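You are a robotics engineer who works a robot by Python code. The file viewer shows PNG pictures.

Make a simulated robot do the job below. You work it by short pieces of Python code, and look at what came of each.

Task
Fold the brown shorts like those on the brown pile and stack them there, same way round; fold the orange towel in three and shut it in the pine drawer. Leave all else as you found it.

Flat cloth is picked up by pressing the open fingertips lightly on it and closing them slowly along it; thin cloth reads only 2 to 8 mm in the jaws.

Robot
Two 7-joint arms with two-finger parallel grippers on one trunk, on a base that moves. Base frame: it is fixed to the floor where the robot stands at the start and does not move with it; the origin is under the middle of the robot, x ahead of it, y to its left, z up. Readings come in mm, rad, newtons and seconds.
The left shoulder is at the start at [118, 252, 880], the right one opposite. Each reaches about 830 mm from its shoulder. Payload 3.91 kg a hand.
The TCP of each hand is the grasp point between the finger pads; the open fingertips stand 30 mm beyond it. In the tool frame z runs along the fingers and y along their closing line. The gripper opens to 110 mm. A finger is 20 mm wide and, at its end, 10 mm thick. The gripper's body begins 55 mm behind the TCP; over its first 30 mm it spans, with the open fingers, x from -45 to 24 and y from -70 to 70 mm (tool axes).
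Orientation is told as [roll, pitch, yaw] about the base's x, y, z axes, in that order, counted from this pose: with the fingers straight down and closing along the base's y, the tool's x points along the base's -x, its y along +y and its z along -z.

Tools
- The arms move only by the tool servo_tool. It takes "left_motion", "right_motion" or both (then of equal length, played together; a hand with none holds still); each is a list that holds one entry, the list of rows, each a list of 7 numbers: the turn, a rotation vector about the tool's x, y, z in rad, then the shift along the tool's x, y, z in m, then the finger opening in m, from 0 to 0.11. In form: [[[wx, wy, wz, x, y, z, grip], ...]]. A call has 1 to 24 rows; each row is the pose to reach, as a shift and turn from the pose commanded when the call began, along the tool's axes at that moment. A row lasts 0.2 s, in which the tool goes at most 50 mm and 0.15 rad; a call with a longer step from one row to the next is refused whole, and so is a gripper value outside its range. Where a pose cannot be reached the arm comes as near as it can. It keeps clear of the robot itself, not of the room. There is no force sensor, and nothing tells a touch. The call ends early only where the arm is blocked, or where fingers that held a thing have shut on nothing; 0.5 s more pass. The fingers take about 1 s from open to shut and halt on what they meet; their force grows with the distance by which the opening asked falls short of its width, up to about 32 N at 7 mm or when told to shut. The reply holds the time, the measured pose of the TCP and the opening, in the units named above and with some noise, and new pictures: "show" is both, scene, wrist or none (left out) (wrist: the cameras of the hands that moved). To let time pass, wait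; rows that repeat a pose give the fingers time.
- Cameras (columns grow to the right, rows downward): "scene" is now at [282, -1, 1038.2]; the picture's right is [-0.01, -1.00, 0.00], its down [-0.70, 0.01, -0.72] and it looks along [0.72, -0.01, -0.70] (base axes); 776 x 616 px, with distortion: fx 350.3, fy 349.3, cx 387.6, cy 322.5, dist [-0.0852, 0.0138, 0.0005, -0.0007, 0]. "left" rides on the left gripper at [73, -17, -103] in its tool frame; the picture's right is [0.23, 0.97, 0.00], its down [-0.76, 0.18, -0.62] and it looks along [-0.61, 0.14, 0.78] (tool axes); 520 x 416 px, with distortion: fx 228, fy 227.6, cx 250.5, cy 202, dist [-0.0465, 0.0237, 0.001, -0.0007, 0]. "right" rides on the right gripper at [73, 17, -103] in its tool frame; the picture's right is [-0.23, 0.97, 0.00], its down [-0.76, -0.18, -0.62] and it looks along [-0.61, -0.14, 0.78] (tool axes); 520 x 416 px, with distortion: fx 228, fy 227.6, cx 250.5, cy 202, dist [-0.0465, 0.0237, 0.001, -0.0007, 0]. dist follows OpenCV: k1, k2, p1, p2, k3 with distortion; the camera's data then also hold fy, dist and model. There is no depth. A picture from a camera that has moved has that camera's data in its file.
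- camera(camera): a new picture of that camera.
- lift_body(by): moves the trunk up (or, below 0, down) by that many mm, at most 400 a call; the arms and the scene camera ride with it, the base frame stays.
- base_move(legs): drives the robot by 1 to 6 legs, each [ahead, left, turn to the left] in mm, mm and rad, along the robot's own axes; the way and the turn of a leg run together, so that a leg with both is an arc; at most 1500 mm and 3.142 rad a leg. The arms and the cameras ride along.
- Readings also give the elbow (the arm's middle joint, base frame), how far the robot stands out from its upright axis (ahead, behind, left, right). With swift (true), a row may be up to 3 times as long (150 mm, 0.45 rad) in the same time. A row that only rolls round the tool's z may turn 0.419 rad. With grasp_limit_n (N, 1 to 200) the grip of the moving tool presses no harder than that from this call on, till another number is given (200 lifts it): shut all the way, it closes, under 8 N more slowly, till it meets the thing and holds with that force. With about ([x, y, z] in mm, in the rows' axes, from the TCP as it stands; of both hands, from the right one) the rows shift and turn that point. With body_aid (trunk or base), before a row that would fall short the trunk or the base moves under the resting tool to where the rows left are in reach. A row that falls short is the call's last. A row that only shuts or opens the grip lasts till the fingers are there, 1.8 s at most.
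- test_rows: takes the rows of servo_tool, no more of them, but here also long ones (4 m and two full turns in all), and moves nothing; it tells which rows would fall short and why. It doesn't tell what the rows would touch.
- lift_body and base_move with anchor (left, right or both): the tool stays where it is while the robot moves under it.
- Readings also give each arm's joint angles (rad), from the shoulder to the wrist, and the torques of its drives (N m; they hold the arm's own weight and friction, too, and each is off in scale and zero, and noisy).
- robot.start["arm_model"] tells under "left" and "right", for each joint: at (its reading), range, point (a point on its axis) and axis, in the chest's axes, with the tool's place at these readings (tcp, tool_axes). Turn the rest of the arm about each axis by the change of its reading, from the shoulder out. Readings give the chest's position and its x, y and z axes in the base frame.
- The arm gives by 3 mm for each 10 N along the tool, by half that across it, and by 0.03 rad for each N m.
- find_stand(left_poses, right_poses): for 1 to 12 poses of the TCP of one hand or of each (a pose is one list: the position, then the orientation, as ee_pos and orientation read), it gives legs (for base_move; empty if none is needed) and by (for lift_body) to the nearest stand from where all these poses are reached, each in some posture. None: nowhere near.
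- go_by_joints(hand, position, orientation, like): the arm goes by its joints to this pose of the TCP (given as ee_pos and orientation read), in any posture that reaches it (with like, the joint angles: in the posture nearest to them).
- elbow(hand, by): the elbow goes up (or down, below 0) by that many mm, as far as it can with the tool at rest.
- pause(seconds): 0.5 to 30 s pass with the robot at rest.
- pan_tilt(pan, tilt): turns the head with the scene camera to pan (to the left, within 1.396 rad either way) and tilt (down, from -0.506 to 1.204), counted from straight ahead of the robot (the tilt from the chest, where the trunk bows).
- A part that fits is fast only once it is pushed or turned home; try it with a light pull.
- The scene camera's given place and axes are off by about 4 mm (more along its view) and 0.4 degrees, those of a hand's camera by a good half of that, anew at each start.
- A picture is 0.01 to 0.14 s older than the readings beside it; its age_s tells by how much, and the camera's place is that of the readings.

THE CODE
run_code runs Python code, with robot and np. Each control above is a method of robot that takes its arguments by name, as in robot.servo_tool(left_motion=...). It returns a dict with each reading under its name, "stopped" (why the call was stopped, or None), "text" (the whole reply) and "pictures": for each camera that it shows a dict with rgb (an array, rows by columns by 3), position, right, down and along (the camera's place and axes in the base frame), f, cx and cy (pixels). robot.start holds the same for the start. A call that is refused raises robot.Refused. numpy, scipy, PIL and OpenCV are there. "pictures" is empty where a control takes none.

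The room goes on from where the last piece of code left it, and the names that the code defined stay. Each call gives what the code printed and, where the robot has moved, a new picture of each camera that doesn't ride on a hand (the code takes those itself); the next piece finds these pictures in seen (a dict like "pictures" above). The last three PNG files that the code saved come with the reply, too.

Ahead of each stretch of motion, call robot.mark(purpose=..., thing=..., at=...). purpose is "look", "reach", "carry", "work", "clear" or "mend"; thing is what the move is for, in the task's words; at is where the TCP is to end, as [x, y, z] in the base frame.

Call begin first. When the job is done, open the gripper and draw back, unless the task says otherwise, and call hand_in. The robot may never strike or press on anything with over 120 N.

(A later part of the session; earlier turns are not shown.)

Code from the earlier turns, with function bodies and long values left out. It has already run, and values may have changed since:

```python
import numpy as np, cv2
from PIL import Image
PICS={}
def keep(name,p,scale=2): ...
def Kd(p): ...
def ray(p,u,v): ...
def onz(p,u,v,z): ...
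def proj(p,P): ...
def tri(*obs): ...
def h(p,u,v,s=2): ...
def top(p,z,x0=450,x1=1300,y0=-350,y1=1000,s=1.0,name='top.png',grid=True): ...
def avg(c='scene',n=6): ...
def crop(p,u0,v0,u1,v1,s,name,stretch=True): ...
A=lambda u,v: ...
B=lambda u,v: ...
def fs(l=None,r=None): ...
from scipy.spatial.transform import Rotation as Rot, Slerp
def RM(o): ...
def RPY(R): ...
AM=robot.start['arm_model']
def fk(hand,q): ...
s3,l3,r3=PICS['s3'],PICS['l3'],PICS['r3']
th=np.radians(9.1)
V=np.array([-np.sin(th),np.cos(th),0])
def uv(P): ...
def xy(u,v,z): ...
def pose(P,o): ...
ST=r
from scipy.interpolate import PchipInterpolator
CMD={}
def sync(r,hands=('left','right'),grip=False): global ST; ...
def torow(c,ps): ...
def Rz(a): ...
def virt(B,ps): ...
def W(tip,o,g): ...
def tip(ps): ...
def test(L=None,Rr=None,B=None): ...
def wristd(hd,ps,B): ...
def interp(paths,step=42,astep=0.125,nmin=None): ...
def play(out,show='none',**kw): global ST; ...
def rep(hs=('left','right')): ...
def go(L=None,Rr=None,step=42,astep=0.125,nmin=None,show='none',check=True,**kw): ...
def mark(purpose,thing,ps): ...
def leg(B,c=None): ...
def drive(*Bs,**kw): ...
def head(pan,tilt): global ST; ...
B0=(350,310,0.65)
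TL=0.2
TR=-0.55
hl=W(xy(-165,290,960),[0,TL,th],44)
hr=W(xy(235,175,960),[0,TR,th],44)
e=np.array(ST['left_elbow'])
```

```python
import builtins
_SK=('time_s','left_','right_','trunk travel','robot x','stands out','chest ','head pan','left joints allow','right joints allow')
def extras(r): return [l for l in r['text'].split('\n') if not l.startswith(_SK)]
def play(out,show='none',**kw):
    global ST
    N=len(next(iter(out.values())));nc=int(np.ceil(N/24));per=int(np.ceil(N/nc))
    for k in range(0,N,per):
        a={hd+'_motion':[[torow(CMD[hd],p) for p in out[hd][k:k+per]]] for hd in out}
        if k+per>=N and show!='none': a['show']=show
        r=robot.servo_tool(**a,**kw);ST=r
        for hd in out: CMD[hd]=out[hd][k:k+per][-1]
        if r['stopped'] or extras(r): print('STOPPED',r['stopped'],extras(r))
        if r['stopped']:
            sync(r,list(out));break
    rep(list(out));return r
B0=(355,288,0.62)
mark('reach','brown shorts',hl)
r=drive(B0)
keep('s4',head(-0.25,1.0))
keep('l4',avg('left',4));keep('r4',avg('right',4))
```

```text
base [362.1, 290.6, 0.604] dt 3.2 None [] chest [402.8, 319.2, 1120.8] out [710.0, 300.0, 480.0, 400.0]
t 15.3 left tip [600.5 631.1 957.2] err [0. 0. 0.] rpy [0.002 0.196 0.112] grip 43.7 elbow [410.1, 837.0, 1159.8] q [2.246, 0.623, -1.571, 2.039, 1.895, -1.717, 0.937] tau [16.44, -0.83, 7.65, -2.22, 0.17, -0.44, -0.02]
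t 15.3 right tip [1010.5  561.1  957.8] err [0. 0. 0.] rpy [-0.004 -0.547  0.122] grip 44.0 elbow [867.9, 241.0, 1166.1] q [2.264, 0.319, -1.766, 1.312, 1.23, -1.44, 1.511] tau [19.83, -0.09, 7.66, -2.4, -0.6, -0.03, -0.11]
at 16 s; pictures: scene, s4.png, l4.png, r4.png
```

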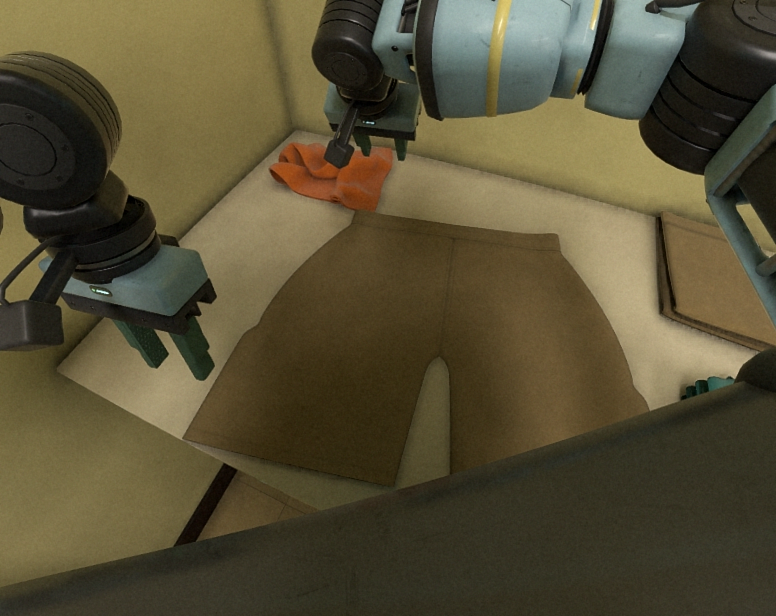

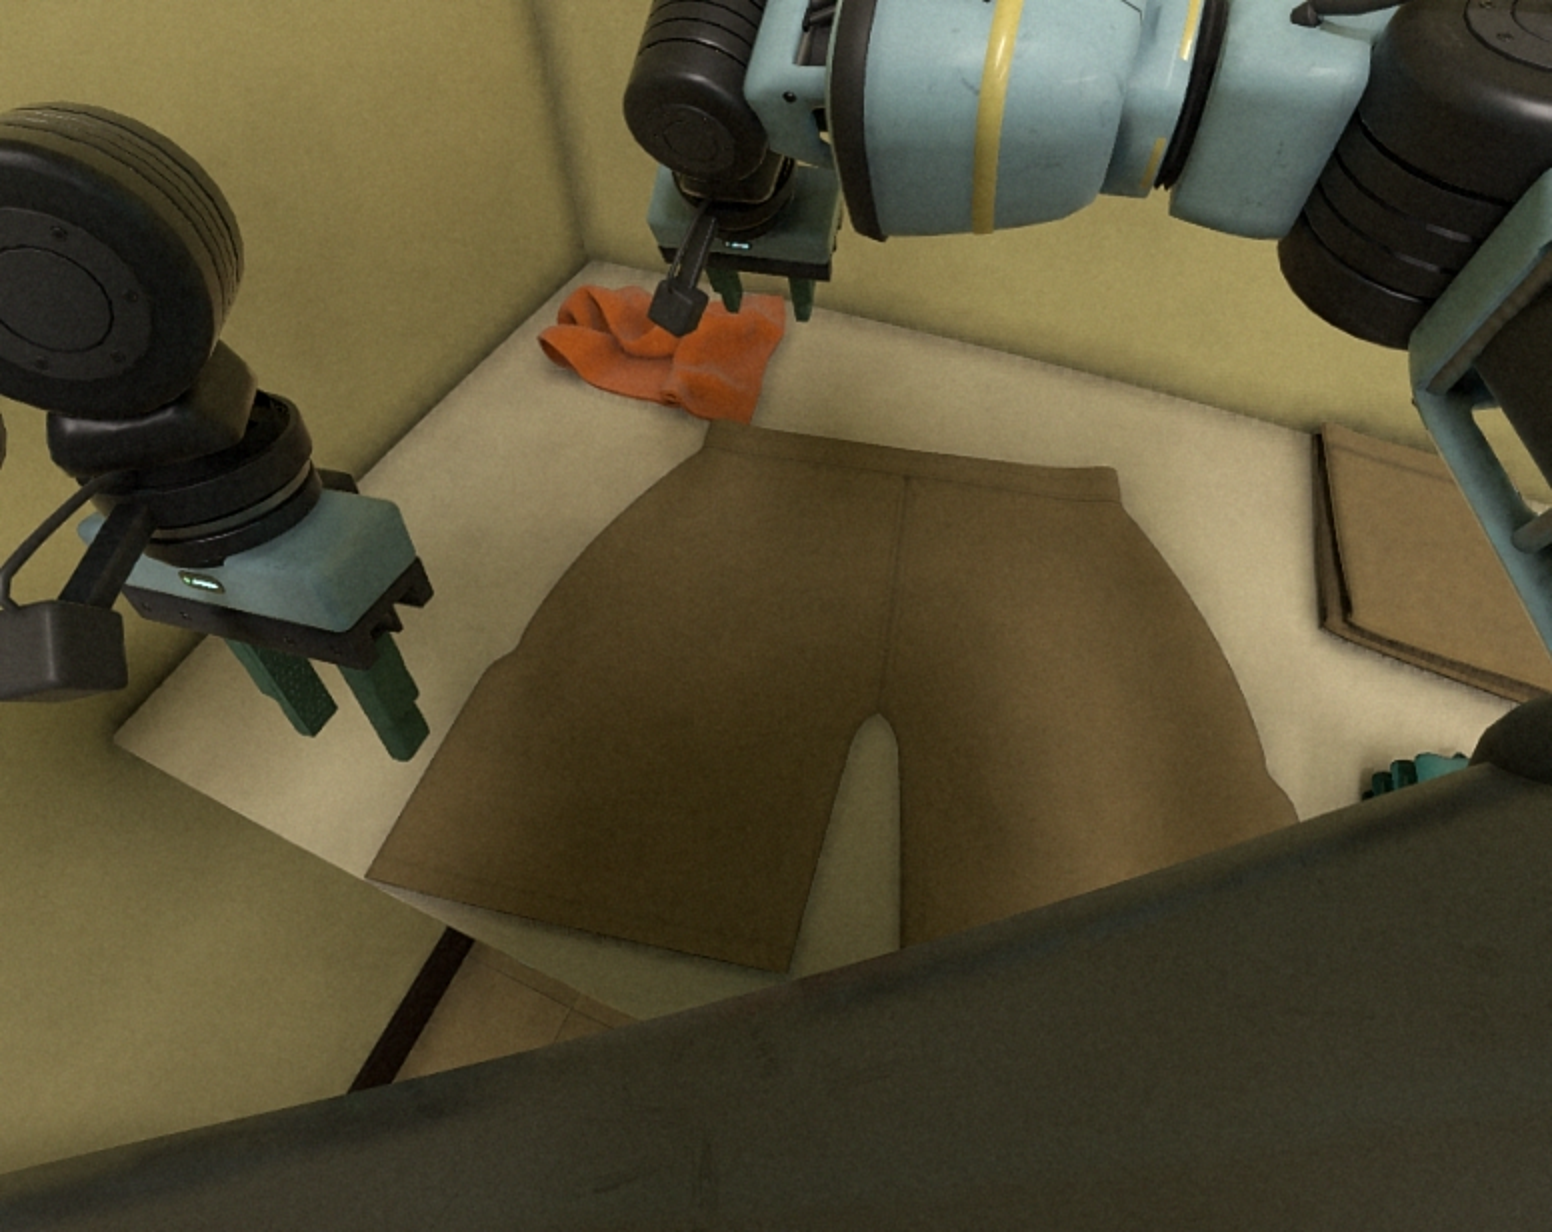

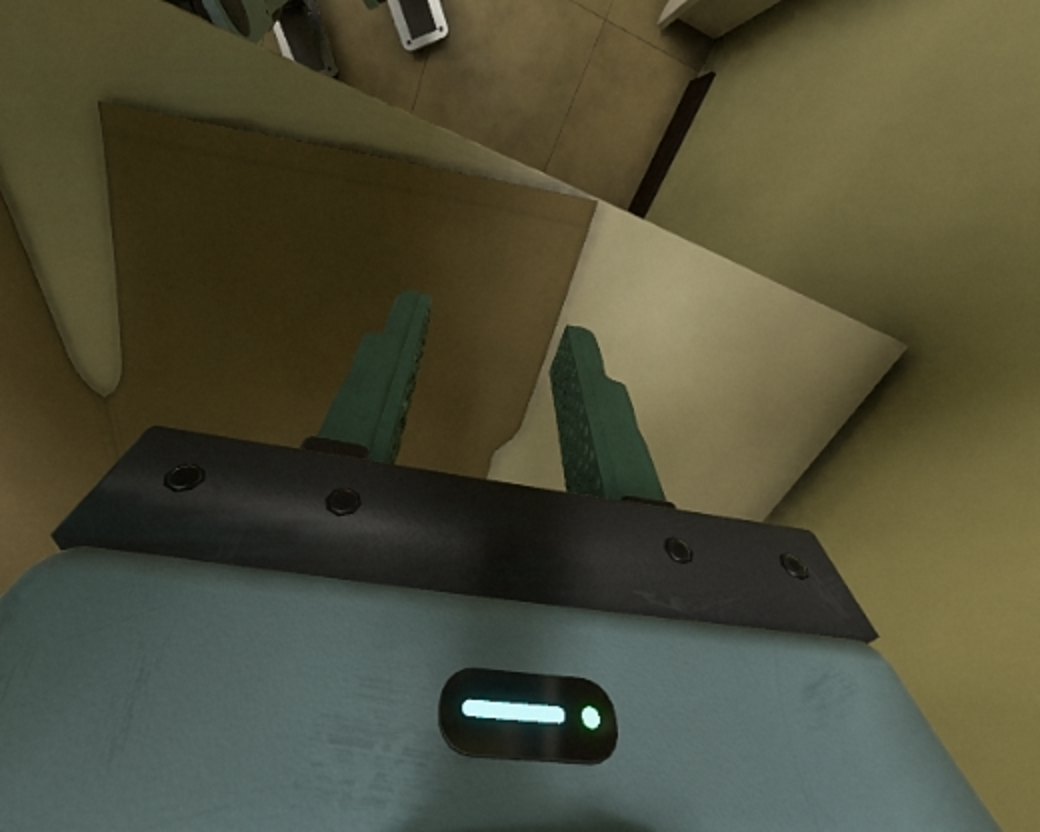

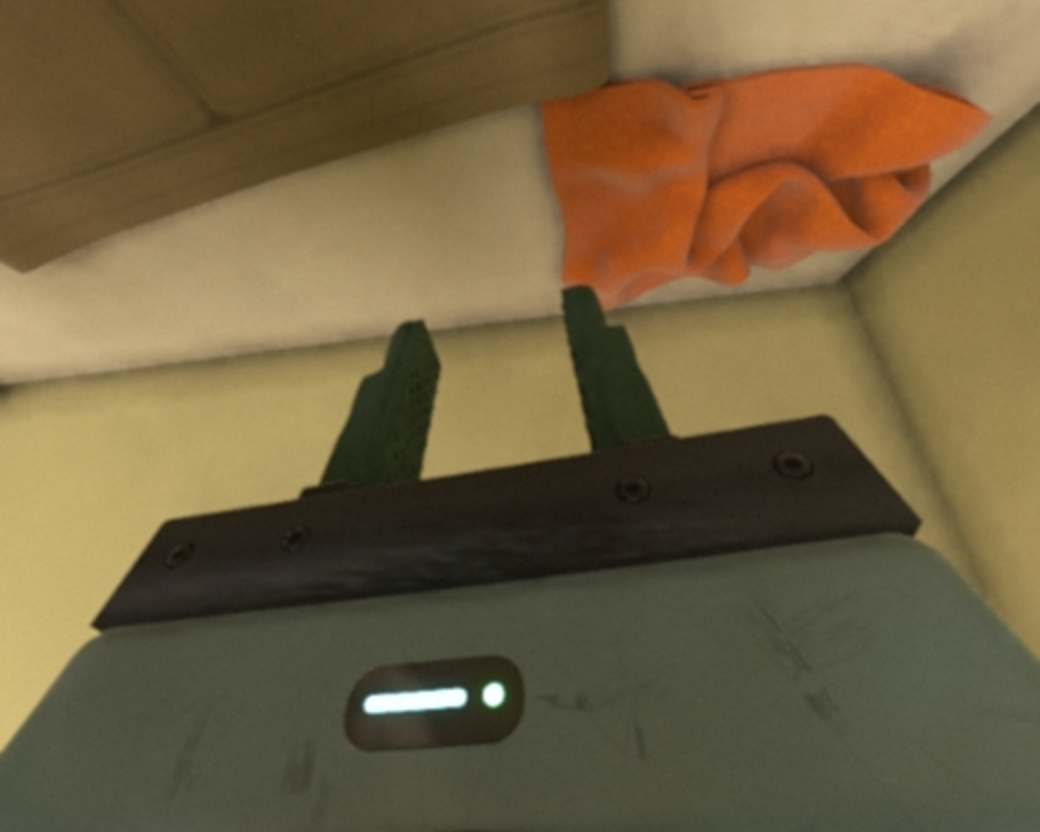

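```python
s4,l4,r4=PICS['s4'],PICS['l4'],PICS['r4']
def show(nm,a,z=803): print(nm,tri(*a),[onz(*x,z)[:2].round(1) for x in a])
show('L hem outer',[h(s4,365,877),h(l4,597,201),h(l3,867,239)])
show('L hem outer',[h(s4,365,877),h(l4,597,201)])
show('L hem inner',[h(s4,786,972),h(l4,98,101),h(l3,625,218)])
show('L hem inner',[h(l4,98,101),h(l3,625,218)])
show('crotch',[h(s4,878,713),h(l4,107,396),h(l3,569,359)])
show('table FL',[h(s4,113,739),h(l4,907,347)],800)
show('seam mid',[h(s4,906,477),h(r4,218,120),h(l3,543,484)])
show('waist L',[h(s4,711,420),h(r4,610,80)])
show('waist L seam',[h(s4,704,448),h(r4,608,0)])
show('waist R',[h(s4,1114,468),h(r4,22,272)])
show('towel x waist',[h(s4,751,424),h(r4,542,103)])
show('table BL',[h(s4,590,261),h(r4,838,282)],800)
top(s4,803,x0=480,x1=1300,y0=0,y1=950,s=1.5,name='top.png');
```

```text
L hem outer (array([545.84 , 681.183, 806.932]), [7.3, 3.7, 3.6]) [array([538.7, 682.3]), array([549.3, 682.9]), array([550. , 685.4])]
L hem outer (array([544.027, 684.944, 797.595]), [5.2, 5.2]) [array([538.7, 682.3]), array([549.3, 682.9])]
L hem inner (array([591.134, 402.293, 801.353]), [5.9, 1.9, 4.4]) [array([585.7, 399.3]), array([592.1, 405.1]), array([594.9, 403.9])]
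L hem inner (array([593.645, 404.232, 802.171]), [1.4, 1.4]) [array([592.1, 405.1]), array([594.9, 403.9])]
crotch (array([782.224, 399.556, 802.293]), [4.6, 1.5, 4.7]) [array([778.1, 396.3]), array([780.6, 401.8]), array([786.6, 402.3])]
table FL (array([ 558.818, 1123.7  ,  647.918]), [5.7, 5.7]) [array([547.6, 945.4]), array([561.5, 948.9])]
seam mid (array([1023.547,  437.126,  811.037]), [3.3, 0.8, 4.0]) [array([1027.7,  439.2]), array([1027.9,  432.7]), array([1037.8,  440.1])]
waist L (array([1027.335,  632.788,  815.987]), [4.5, 4.5]) [array([1038.6,  643.5]), array([1039.2,  633.1])]
waist L seam (array([1002.75 ,  631.323,  800.246]), [4.0, 4.0]) [array([998. , 633.4]), array([1003.2,  627. ])]
waist R (array([1096.78 ,  255.687,  815.485]), [1.6, 1.6]) [array([1115.1,  251.5]), array([1107. ,  240.2])]
towel x waist (array([1037.135,  597.555,  813.26 ]), [1.9, 1.9]) [array([1046.7,  603.5]), array([1046.3,  597.8])]
table BL (array([1407.265, 1007.777,  723.397]), [2.0, 2.0]) [array([1280.4,  919.1]), array([1279.2,  898.9])]
at 16 s; pictures: top.png
```

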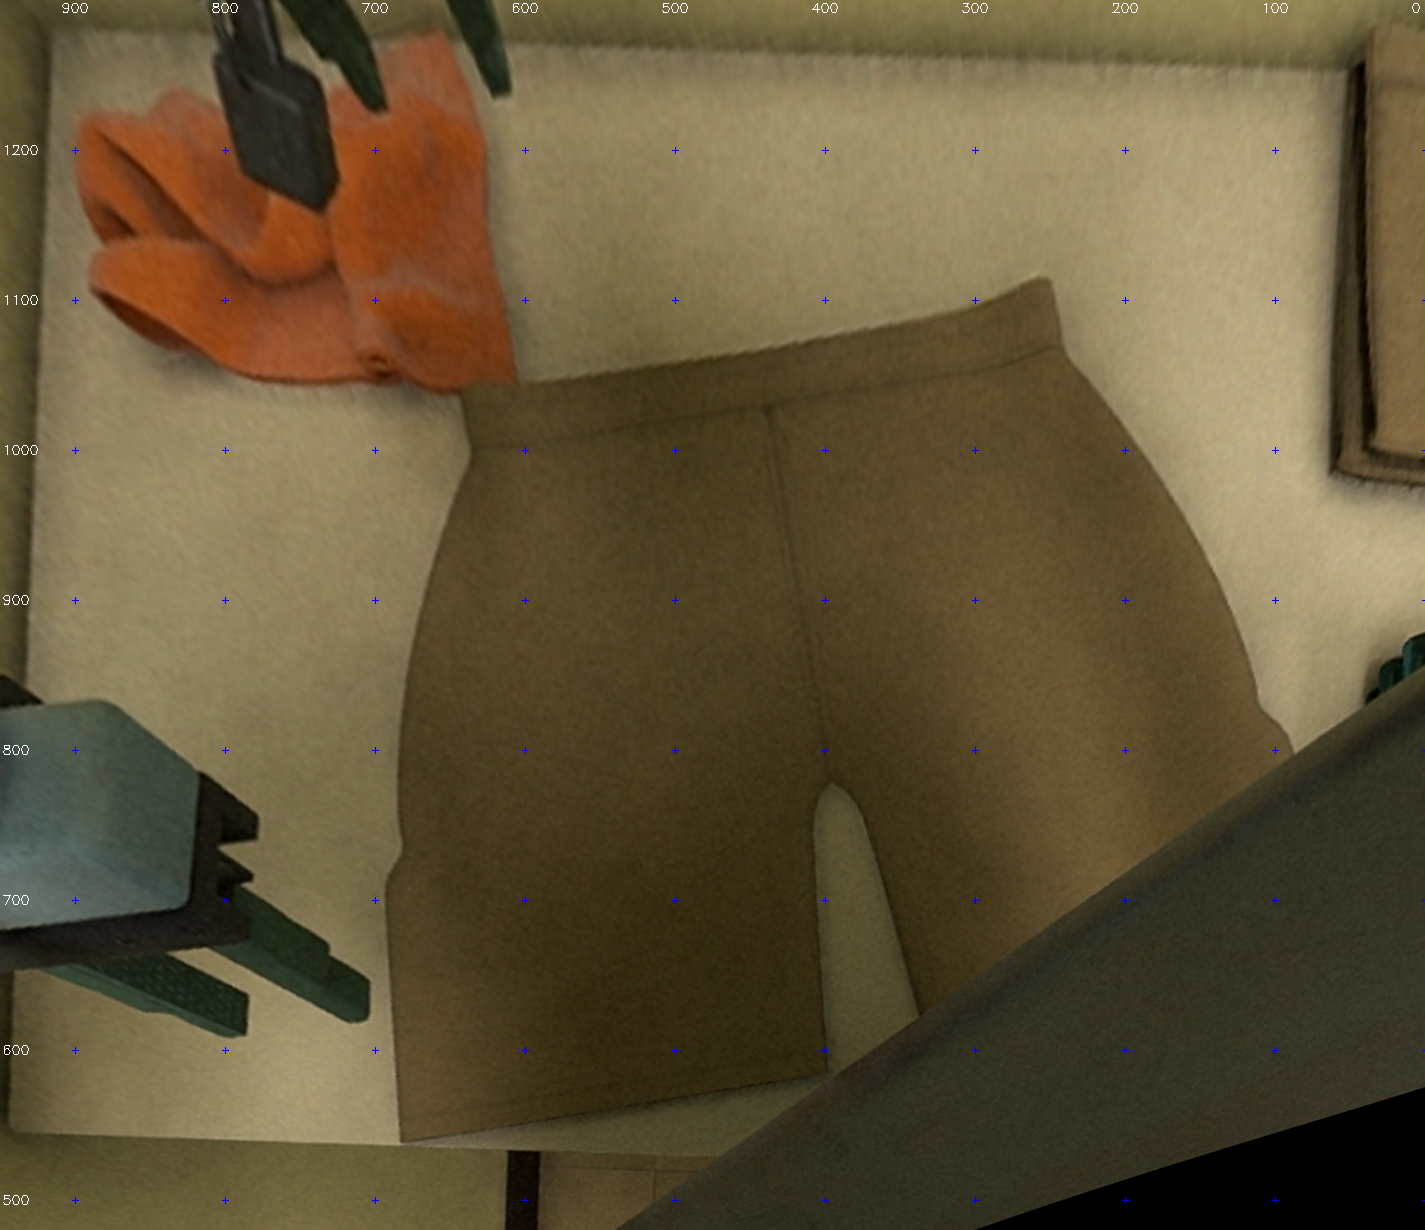

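```python
gl=np.array([572,654,0.]);gr=np.array([1004,598,0.])
a=W(gl+[0,0,832],[0,TL,th],44);b=W(gr+[0,0,838],[0,TR,th],44)
mark('reach','brown shorts',a)
r=go([W(gl+[3,-3,880],[0,TL,th],44),a],[W(gr+[0,-4,885],[0,TR,th],44),b],step=[35,22])
keep('l5',avg('left',4));keep('r5',avg('right',4))
```

```text
t 17.8 left tip [572.4 654.  832. ] err [ 0.4 -0.  -0. ] rpy [0.002 0.199 0.159] grip 43.7 elbow [379.1, 852.8, 1095.0] q [2.037, 0.733, -1.73, 2.11, 1.607, -1.546, 0.929] tau [15.34, -0.45, 7.02, -0.14, 0.1, -0.32, 0.01]
t 17.8 right tip [1003.7  598.8  838.4] err [-0.4  0.9  0.3] rpy [-0.005 -0.555  0.16 ] grip 44.0 elbow [853.0, 284.1, 1099.0] q [2.066, 0.187, -1.845, 1.141, 1.103, -1.264, 1.553] tau [20.66, -0.29, 7.09, -1.35, -0.66, 0.0, -0.05]
at 18 s; pictures: scene, l5.png, r5.png
```

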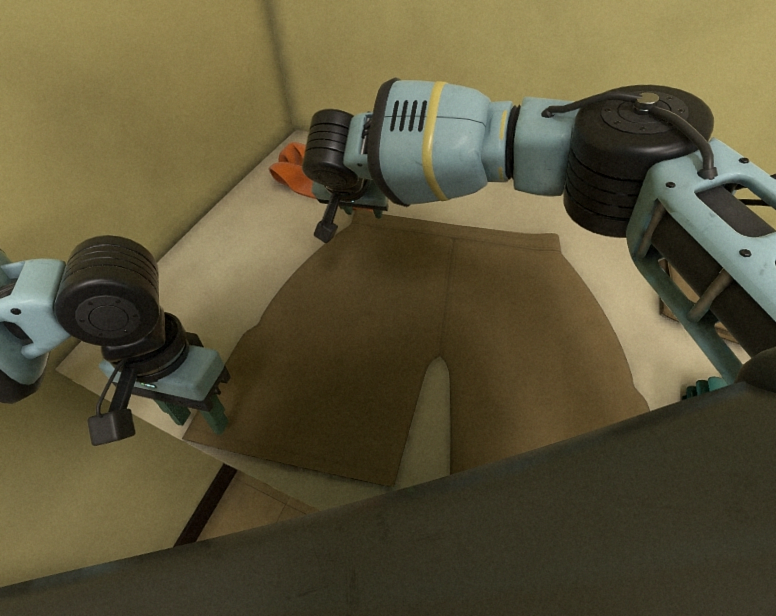

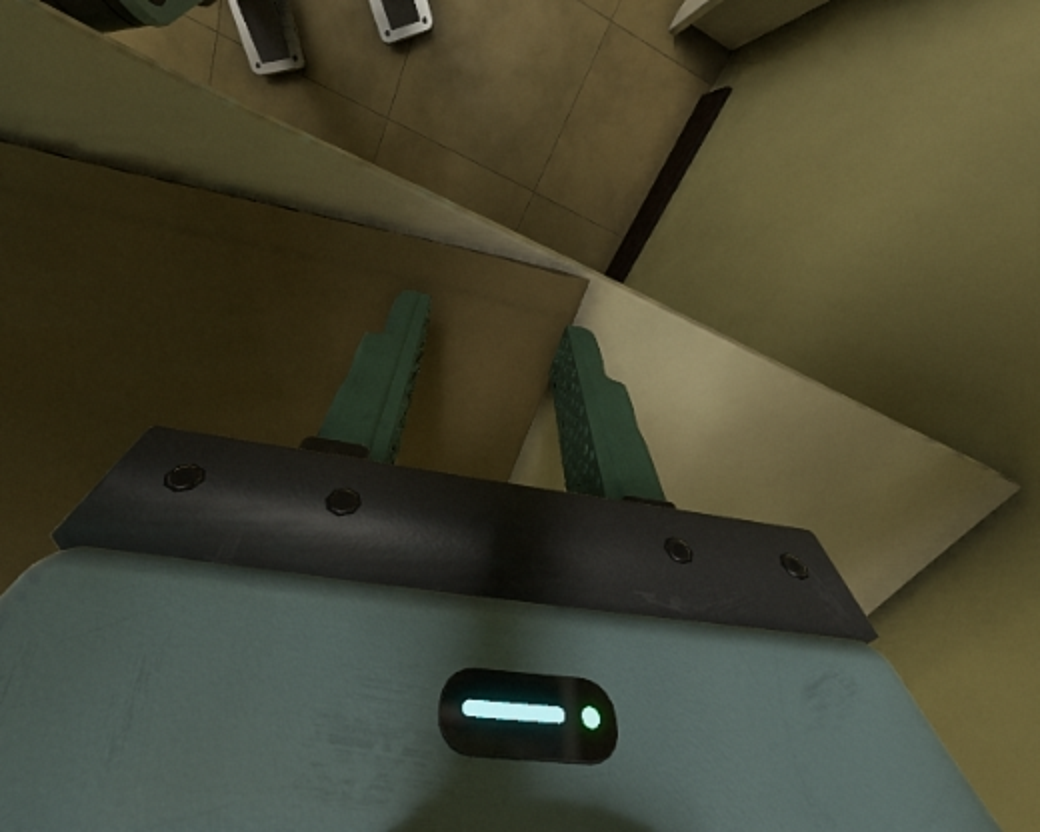

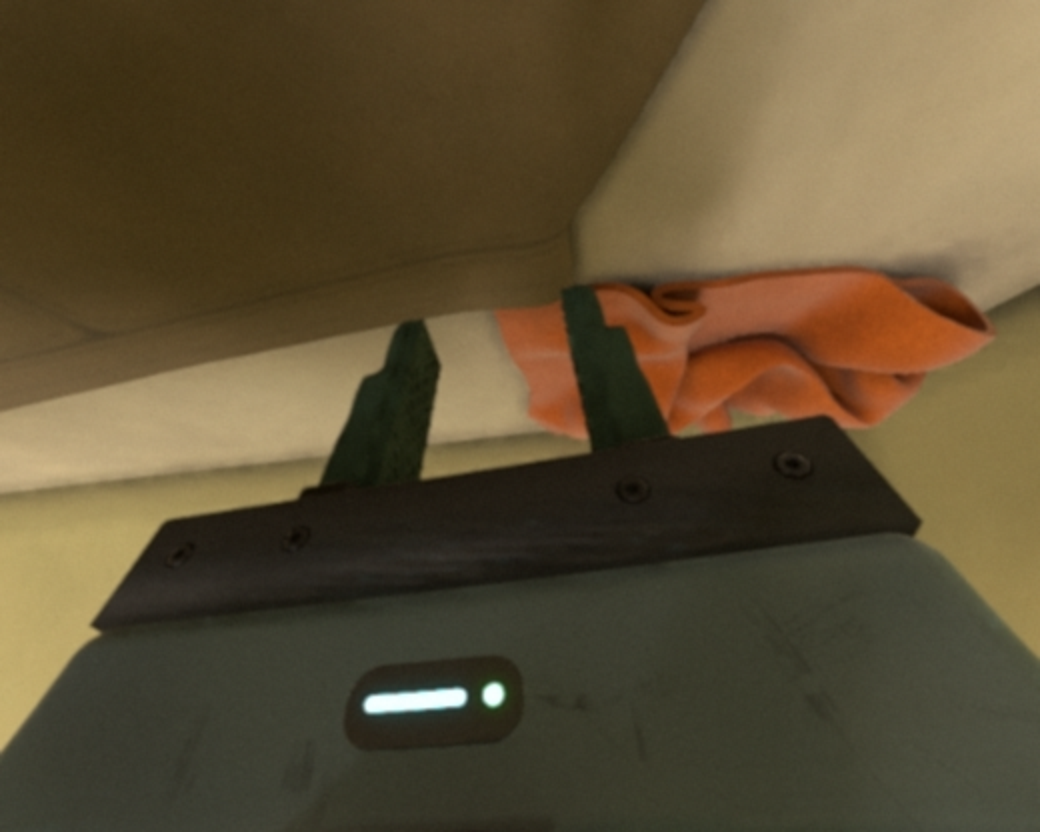

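```python
l5,r5=PICS['l5'],PICS['r5']
show('L hem outer',[h(l5,588,280),h(l4,597,201),h(l3,867,239)])
show('table FL',[h(l5,1021,487),h(l4,907,347)],800)
show('seam mid',[h(r5,104,334),h(r4,218,120)])
show('towel x waist',[h(r5,495,310),h(r4,542,103)])
show('waist seam L',[h(r5,573,228),h(r4,608,0)])
def fingers(ps):
    p,R,g=ps;o=[]
    for s in(1,-1):
        o.append(np.array([p+R@np.array([x,s*(g/2+y),30]) for x,y in((-10,0),(10,0),(10,10),(-10,10))]))
    return o
def overlay(p,polys,name,s=2,gain=1.6,cols=((255,0,0),(0,255,255),(255,0,255))):
    im=cv2.resize((255*(p['rgb']/255.)**(1/gain)).astype('u1'),None,fx=s,fy=s,interpolation=cv2.INTER_CUBIC)
    for i,grp in enumerate(polys):
        for P in grp: cv2.polylines(im,[((proj(p,P)+.5)*s-.5).round().astype('i4')],True,cols[i%len(cols)],1)
    Image.fromarray(im).save(name)
def meas(hd): return (np.array(ST[hd+'_ee_pos']),RM(ST[hd+'_orientation']),ST[hd+'_grip_width'])
overlay(l5,[fingers(meas('left')),fingers(W(gl+[0,0,803],[0,TL,th],44))],'a.png')
overlay(r5,[fingers(meas('right')),fingers(W(gr+[0,0,807],[0,TR,th],44))],'b.png')
```

```text
L hem outer (array([549.433, 681.42 , 807.458]), [0.4, 0.4, 0.1]) [array([549.9, 682.3]), array([549.3, 682.9]), array([550. , 685.4])]
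table FL (array([561.422, 948.487, 800.362]), [0.1, 0.1]) [array([561.4, 949.2]), array([561.5, 948.9])]
seam mid (array([1031.322,  430.972,  798.912]), [0.9, 0.9]) [array([1026.3,  437.3]), array([1027.9,  432.7])]
towel x waist (array([1046.659,  597.891,  802.433]), [0.0, 0.0]) [array([1045.7,  597.8]), array([1046.3,  597.8])]
waist seam L (array([1007.297,  629.525,  795.608]), [0.4, 0.4]) [array([998.7, 627.7]), array([1003.2,  627. ])]
at 18 s; pictures: a.png, b.png
```

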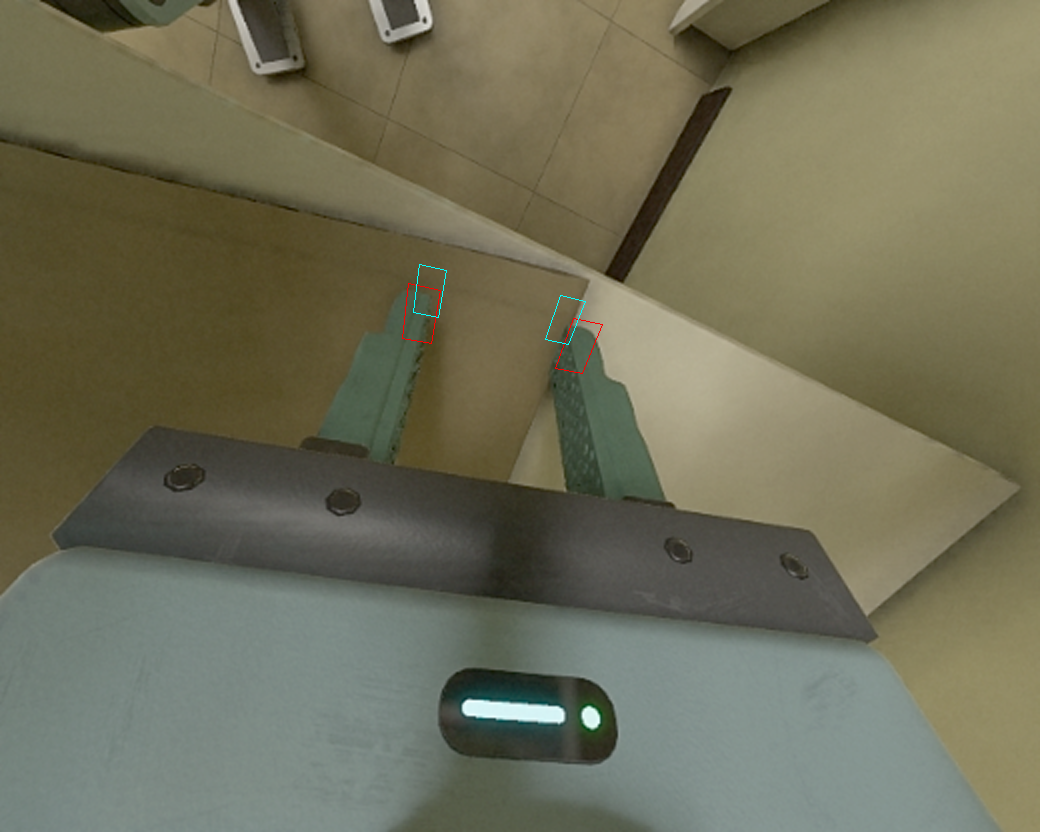

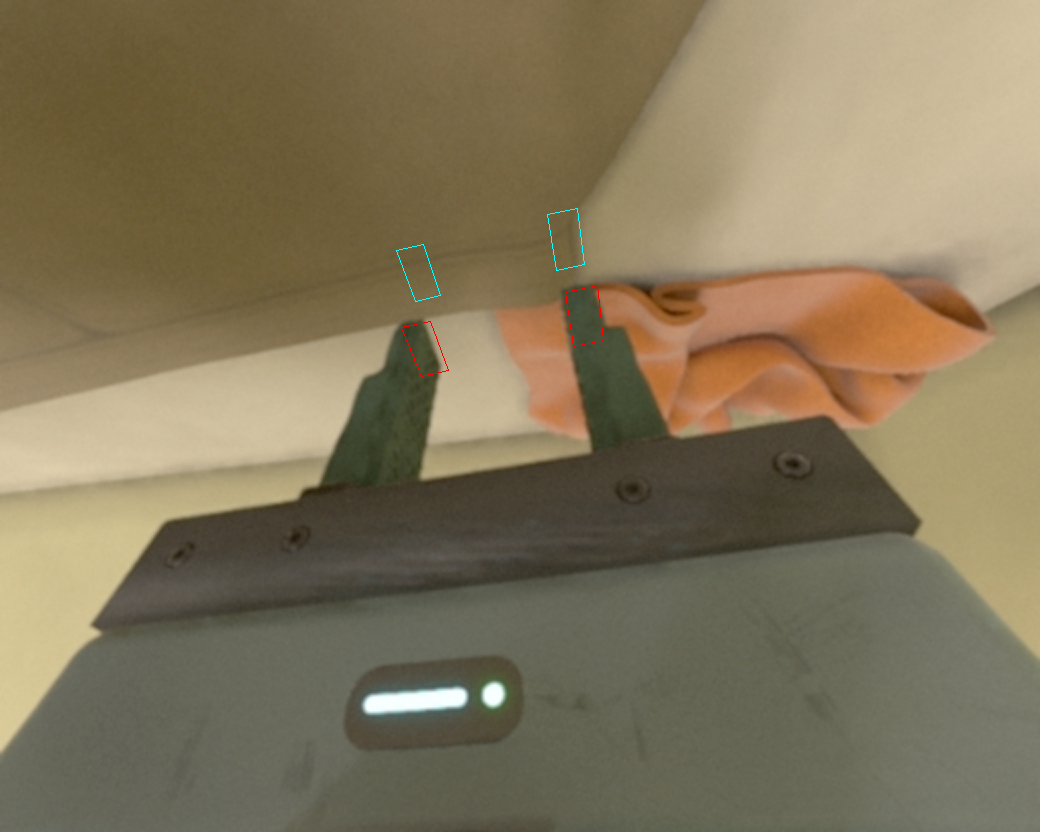

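```python
def jac(hd,S):
    q=np.array(S[hd+'_joint angles']);C=np.array(S['chest axes']).T;J=[]
    p0,Ra,_=fk(hd,q);t0=p0+30*Ra[:,2]
    for i in range(7):
        d=q.copy();d[i]+=1e-4;p,Rb,_=fk(hd,d);J.append(C@(p+30*Rb[:,2]-t0)/1e-4/1000)
    return np.array(J)
def taus(n=4):
    rs=[robot.camera(camera='left') for i in range(n)]
    if 'left_joint torques' not in rs[0]: return {hd:np.array(ST[hd+'_joint torques']) for hd in('left','right')}
    return {hd:np.mean([x[hd+'_joint torques'] for x in rs],0) for hd in('left','right')}
def force(t0,hs=('left','right')):
    t1=taus()
    for hd in hs:
        J=jac(hd,ST);d=t1[hd]-t0[hd]
        print(hd,'F on tip',(-np.linalg.lstsq(J,d,rcond=None)[0]).round(1),'Fz only',round(-float(J[:,2]@d/(J[:,2]@J[:,2])),1))
t0=taus()
gl=np.array([571,653,0.]);gr=np.array([1007,598,0.])
a=W(gl+[0,0,802],[0,TL,th],44);b=W(gr+[0,0,803],[0,TR,th],44)
mark('reach','brown shorts',a)
r=go([W(gl+[0,0,810],[0,TL,th],44),a],[W(gr+[0,0,811],[0,TR,th],44),b],step=[12,4])
force(t0)
keep('l6',avg('left',3));keep('r6',avg('right',3))
```

```text
t 19.0 left tip [571.3 653.4 805.5] err [0.2 0.3 3.5] rpy [0.003 0.197 0.159] grip 43.7 elbow [380.1, 852.0, 1081.1] q [1.984, 0.726, -1.756, 2.093, 1.543, -1.513, 0.925] tau [12.27, -0.33, 5.16, -1.45, -0.25, 0.18, -0.09]
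t 19.0 right tip [1006.8  598.2  804.8] err [-0.4  0.3  1.7] rpy [-0.003 -0.557  0.16 ] grip 44.0 elbow [848.8, 288.1, 1078.0] q [2.004, 0.169, -1.854, 1.091, 1.061, -1.218, 1.557] tau [18.43, -1.02, 5.93, -1.52, -0.3, 0.02, -0.03]
left F on tip [-2.  -0.4 10.7] Fz only 9.0
right F on tip [-0.8 -1.6  4.5] Fz only 3.6
at 19 s; pictures: scene, l6.png, r6.png
```

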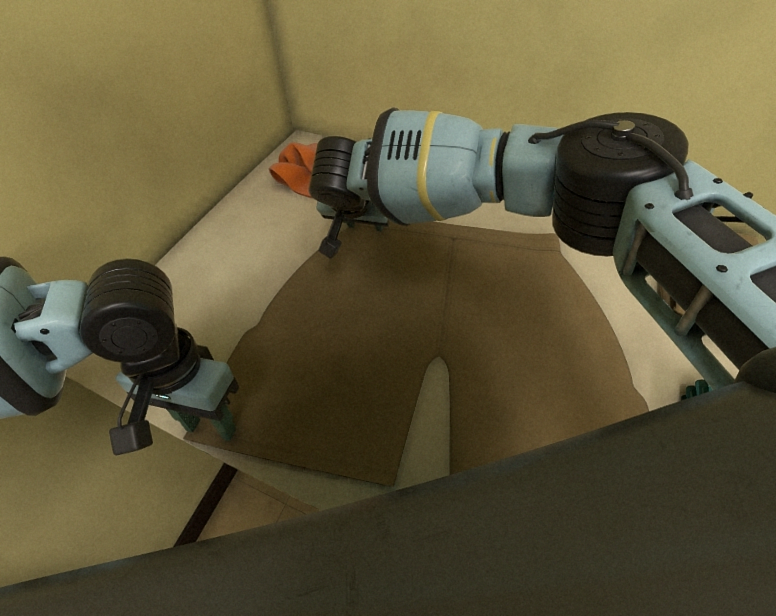

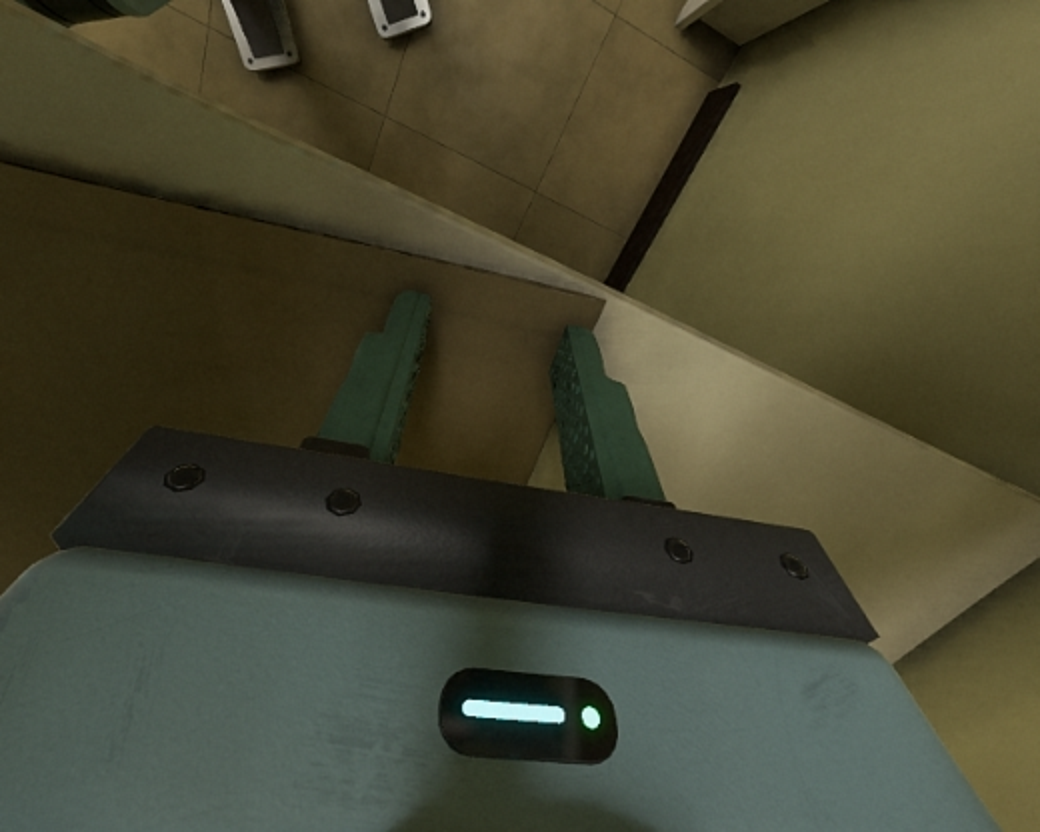

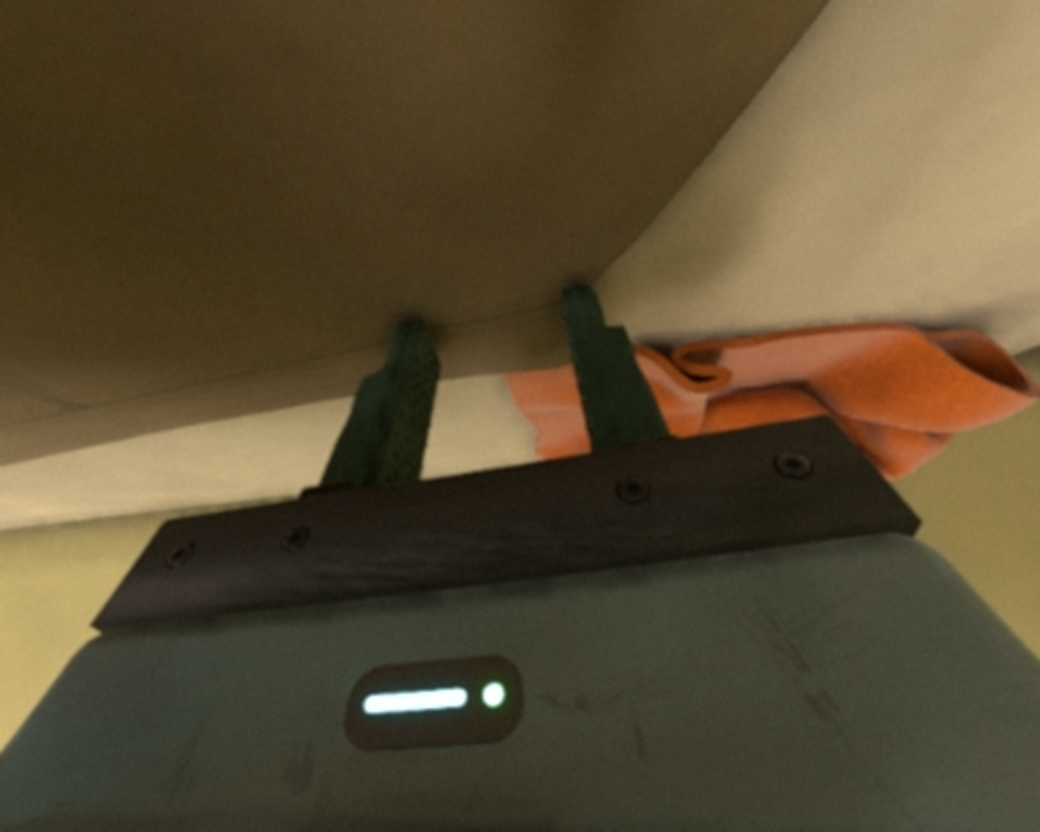

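```python
def pinch(hs,shift=None,n=9,dz=None):
    out={}
    for hd in hs:
        p,R,g=CMD[hd];d=np.zeros(3) if shift is None else np.array(shift[hd],float)
        z=np.array([0,0,0 if dz is None else dz[hd]])
        out[hd]=[(p+d*k/n+z*min(1,k/2),R,g*(1-k/n)) for k in range(1,n+1)]
        out[hd]+=[out[hd][-1]]*2
    return play(out)
mark('reach','brown shorts',CMD['left'])
r=pinch(['left','right'],dz={'left':1.0,'right':-0.5})
keep('l7',avg('left',3));keep('r7',avg('right',3))
```

```text
t 22.9 left tip [571.5 652.9 805.8] err [ 0.4 -0.2  2.8] rpy [0.004 0.195 0.16 ] grip 2.2 elbow [380.0, 852.1, 1080.1] q [1.983, 0.726, -1.754, 2.093, 1.543, -1.513, 0.927] tau [13.58, 0.9, 5.52, -0.41, -0.04, -0.48, 0.02]
t 22.9 right tip [1006.2  598.1  805.1] err [-0.8  0.1  2.5] rpy [ 0.002 -0.552  0.157] grip 8.1 elbow [849.0, 287.0, 1078.2] q [2.002, 0.173, -1.848, 1.091, 1.063, -1.218, 1.553] tau [18.66, -0.13, 5.72, -1.79, -0.53, 0.18, -0.1]
at 23 s; pictures: scene, l7.png, r7.png
```

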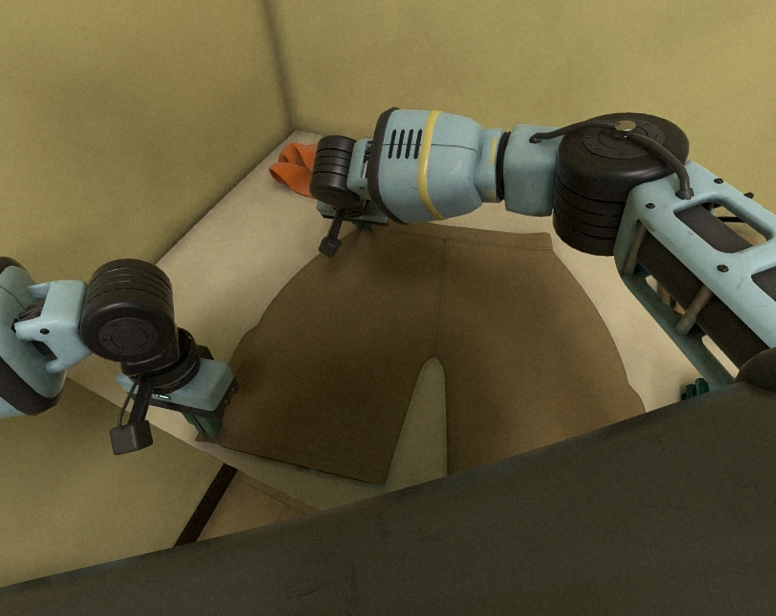

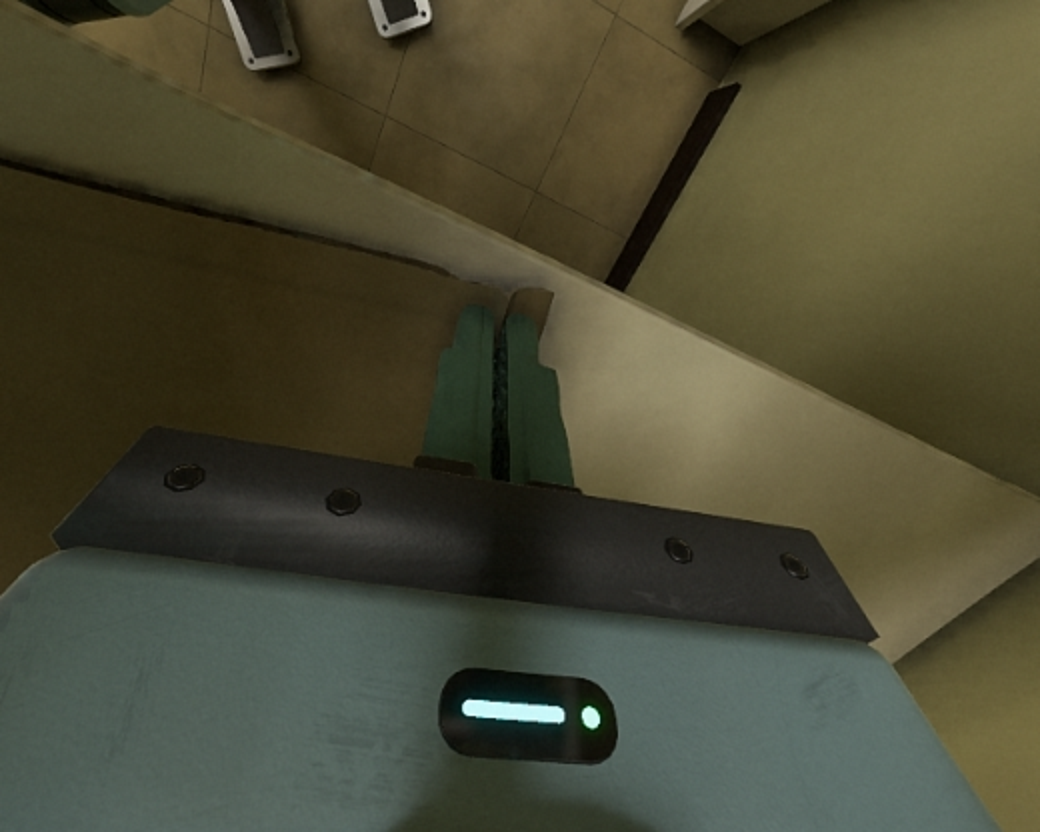

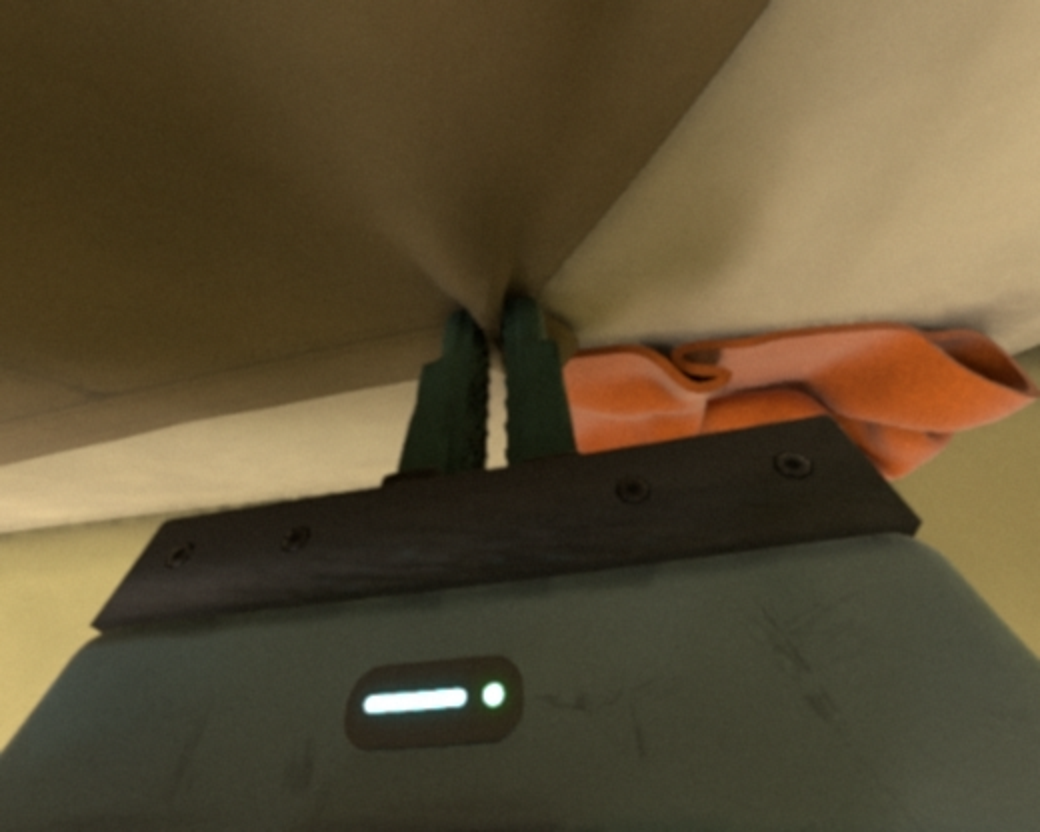

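```python
s7=PICS['s7']=avg('scene',4)
top(s7,803,x0=480,x1=1300,y0=0,y1=950,s=1.5,name='top.png');
print(uv(gl),uv(gr))
oL=[0,TL,th];oR=[0,TR,th]
L=[W(xy(-166,278,840),oL,0),W(xy(-165,250,920),oL,0),W(xy(-163,200,985),oL,0),W(xy(-160,143,1025),oL,0)]
Rr=[W(xy(254,158,822),oR,0),W(xy(253,154,845),oR,0),W(xy(252,148,865),oR,0),W(xy(250,138,885),oR,0)]
mark('work','brown shorts',L[-1])
r=go(L,Rr,step=[18,32,35,30])
keep('l8',avg('left',2));keep('r8',avg('right',2))
```

```text
[-166.514  281.883] [255.3   158.619]
t 25.4 left tip [ 599.4  516.3 1025.5] err [ 0.  -0.5  0.5] rpy [0.    0.201 0.162] grip 2.2 elbow [477.7, 783.1, 1207.9] q [2.374, 0.351, -1.449, 2.023, 2.112, -1.705, 1.278] tau [14.81, 0.82, 7.84, -3.46, 0.3, -0.32, -0.03]
t 25.4 right tip [1004.6  576.7  885.5] err [-0.3 -0.1  0.5] rpy [ 0.002 -0.548  0.157] grip 6.7 elbow [867.0, 255.2, 1125.9] q [2.145, 0.283, -1.803, 1.285, 1.138, -1.339, 1.55] tau [20.49, -0.8, 7.85, -2.14, -0.81, 0.05, -0.13]
at 26 s; pictures: scene, top.png, l8.png, r8.png
```

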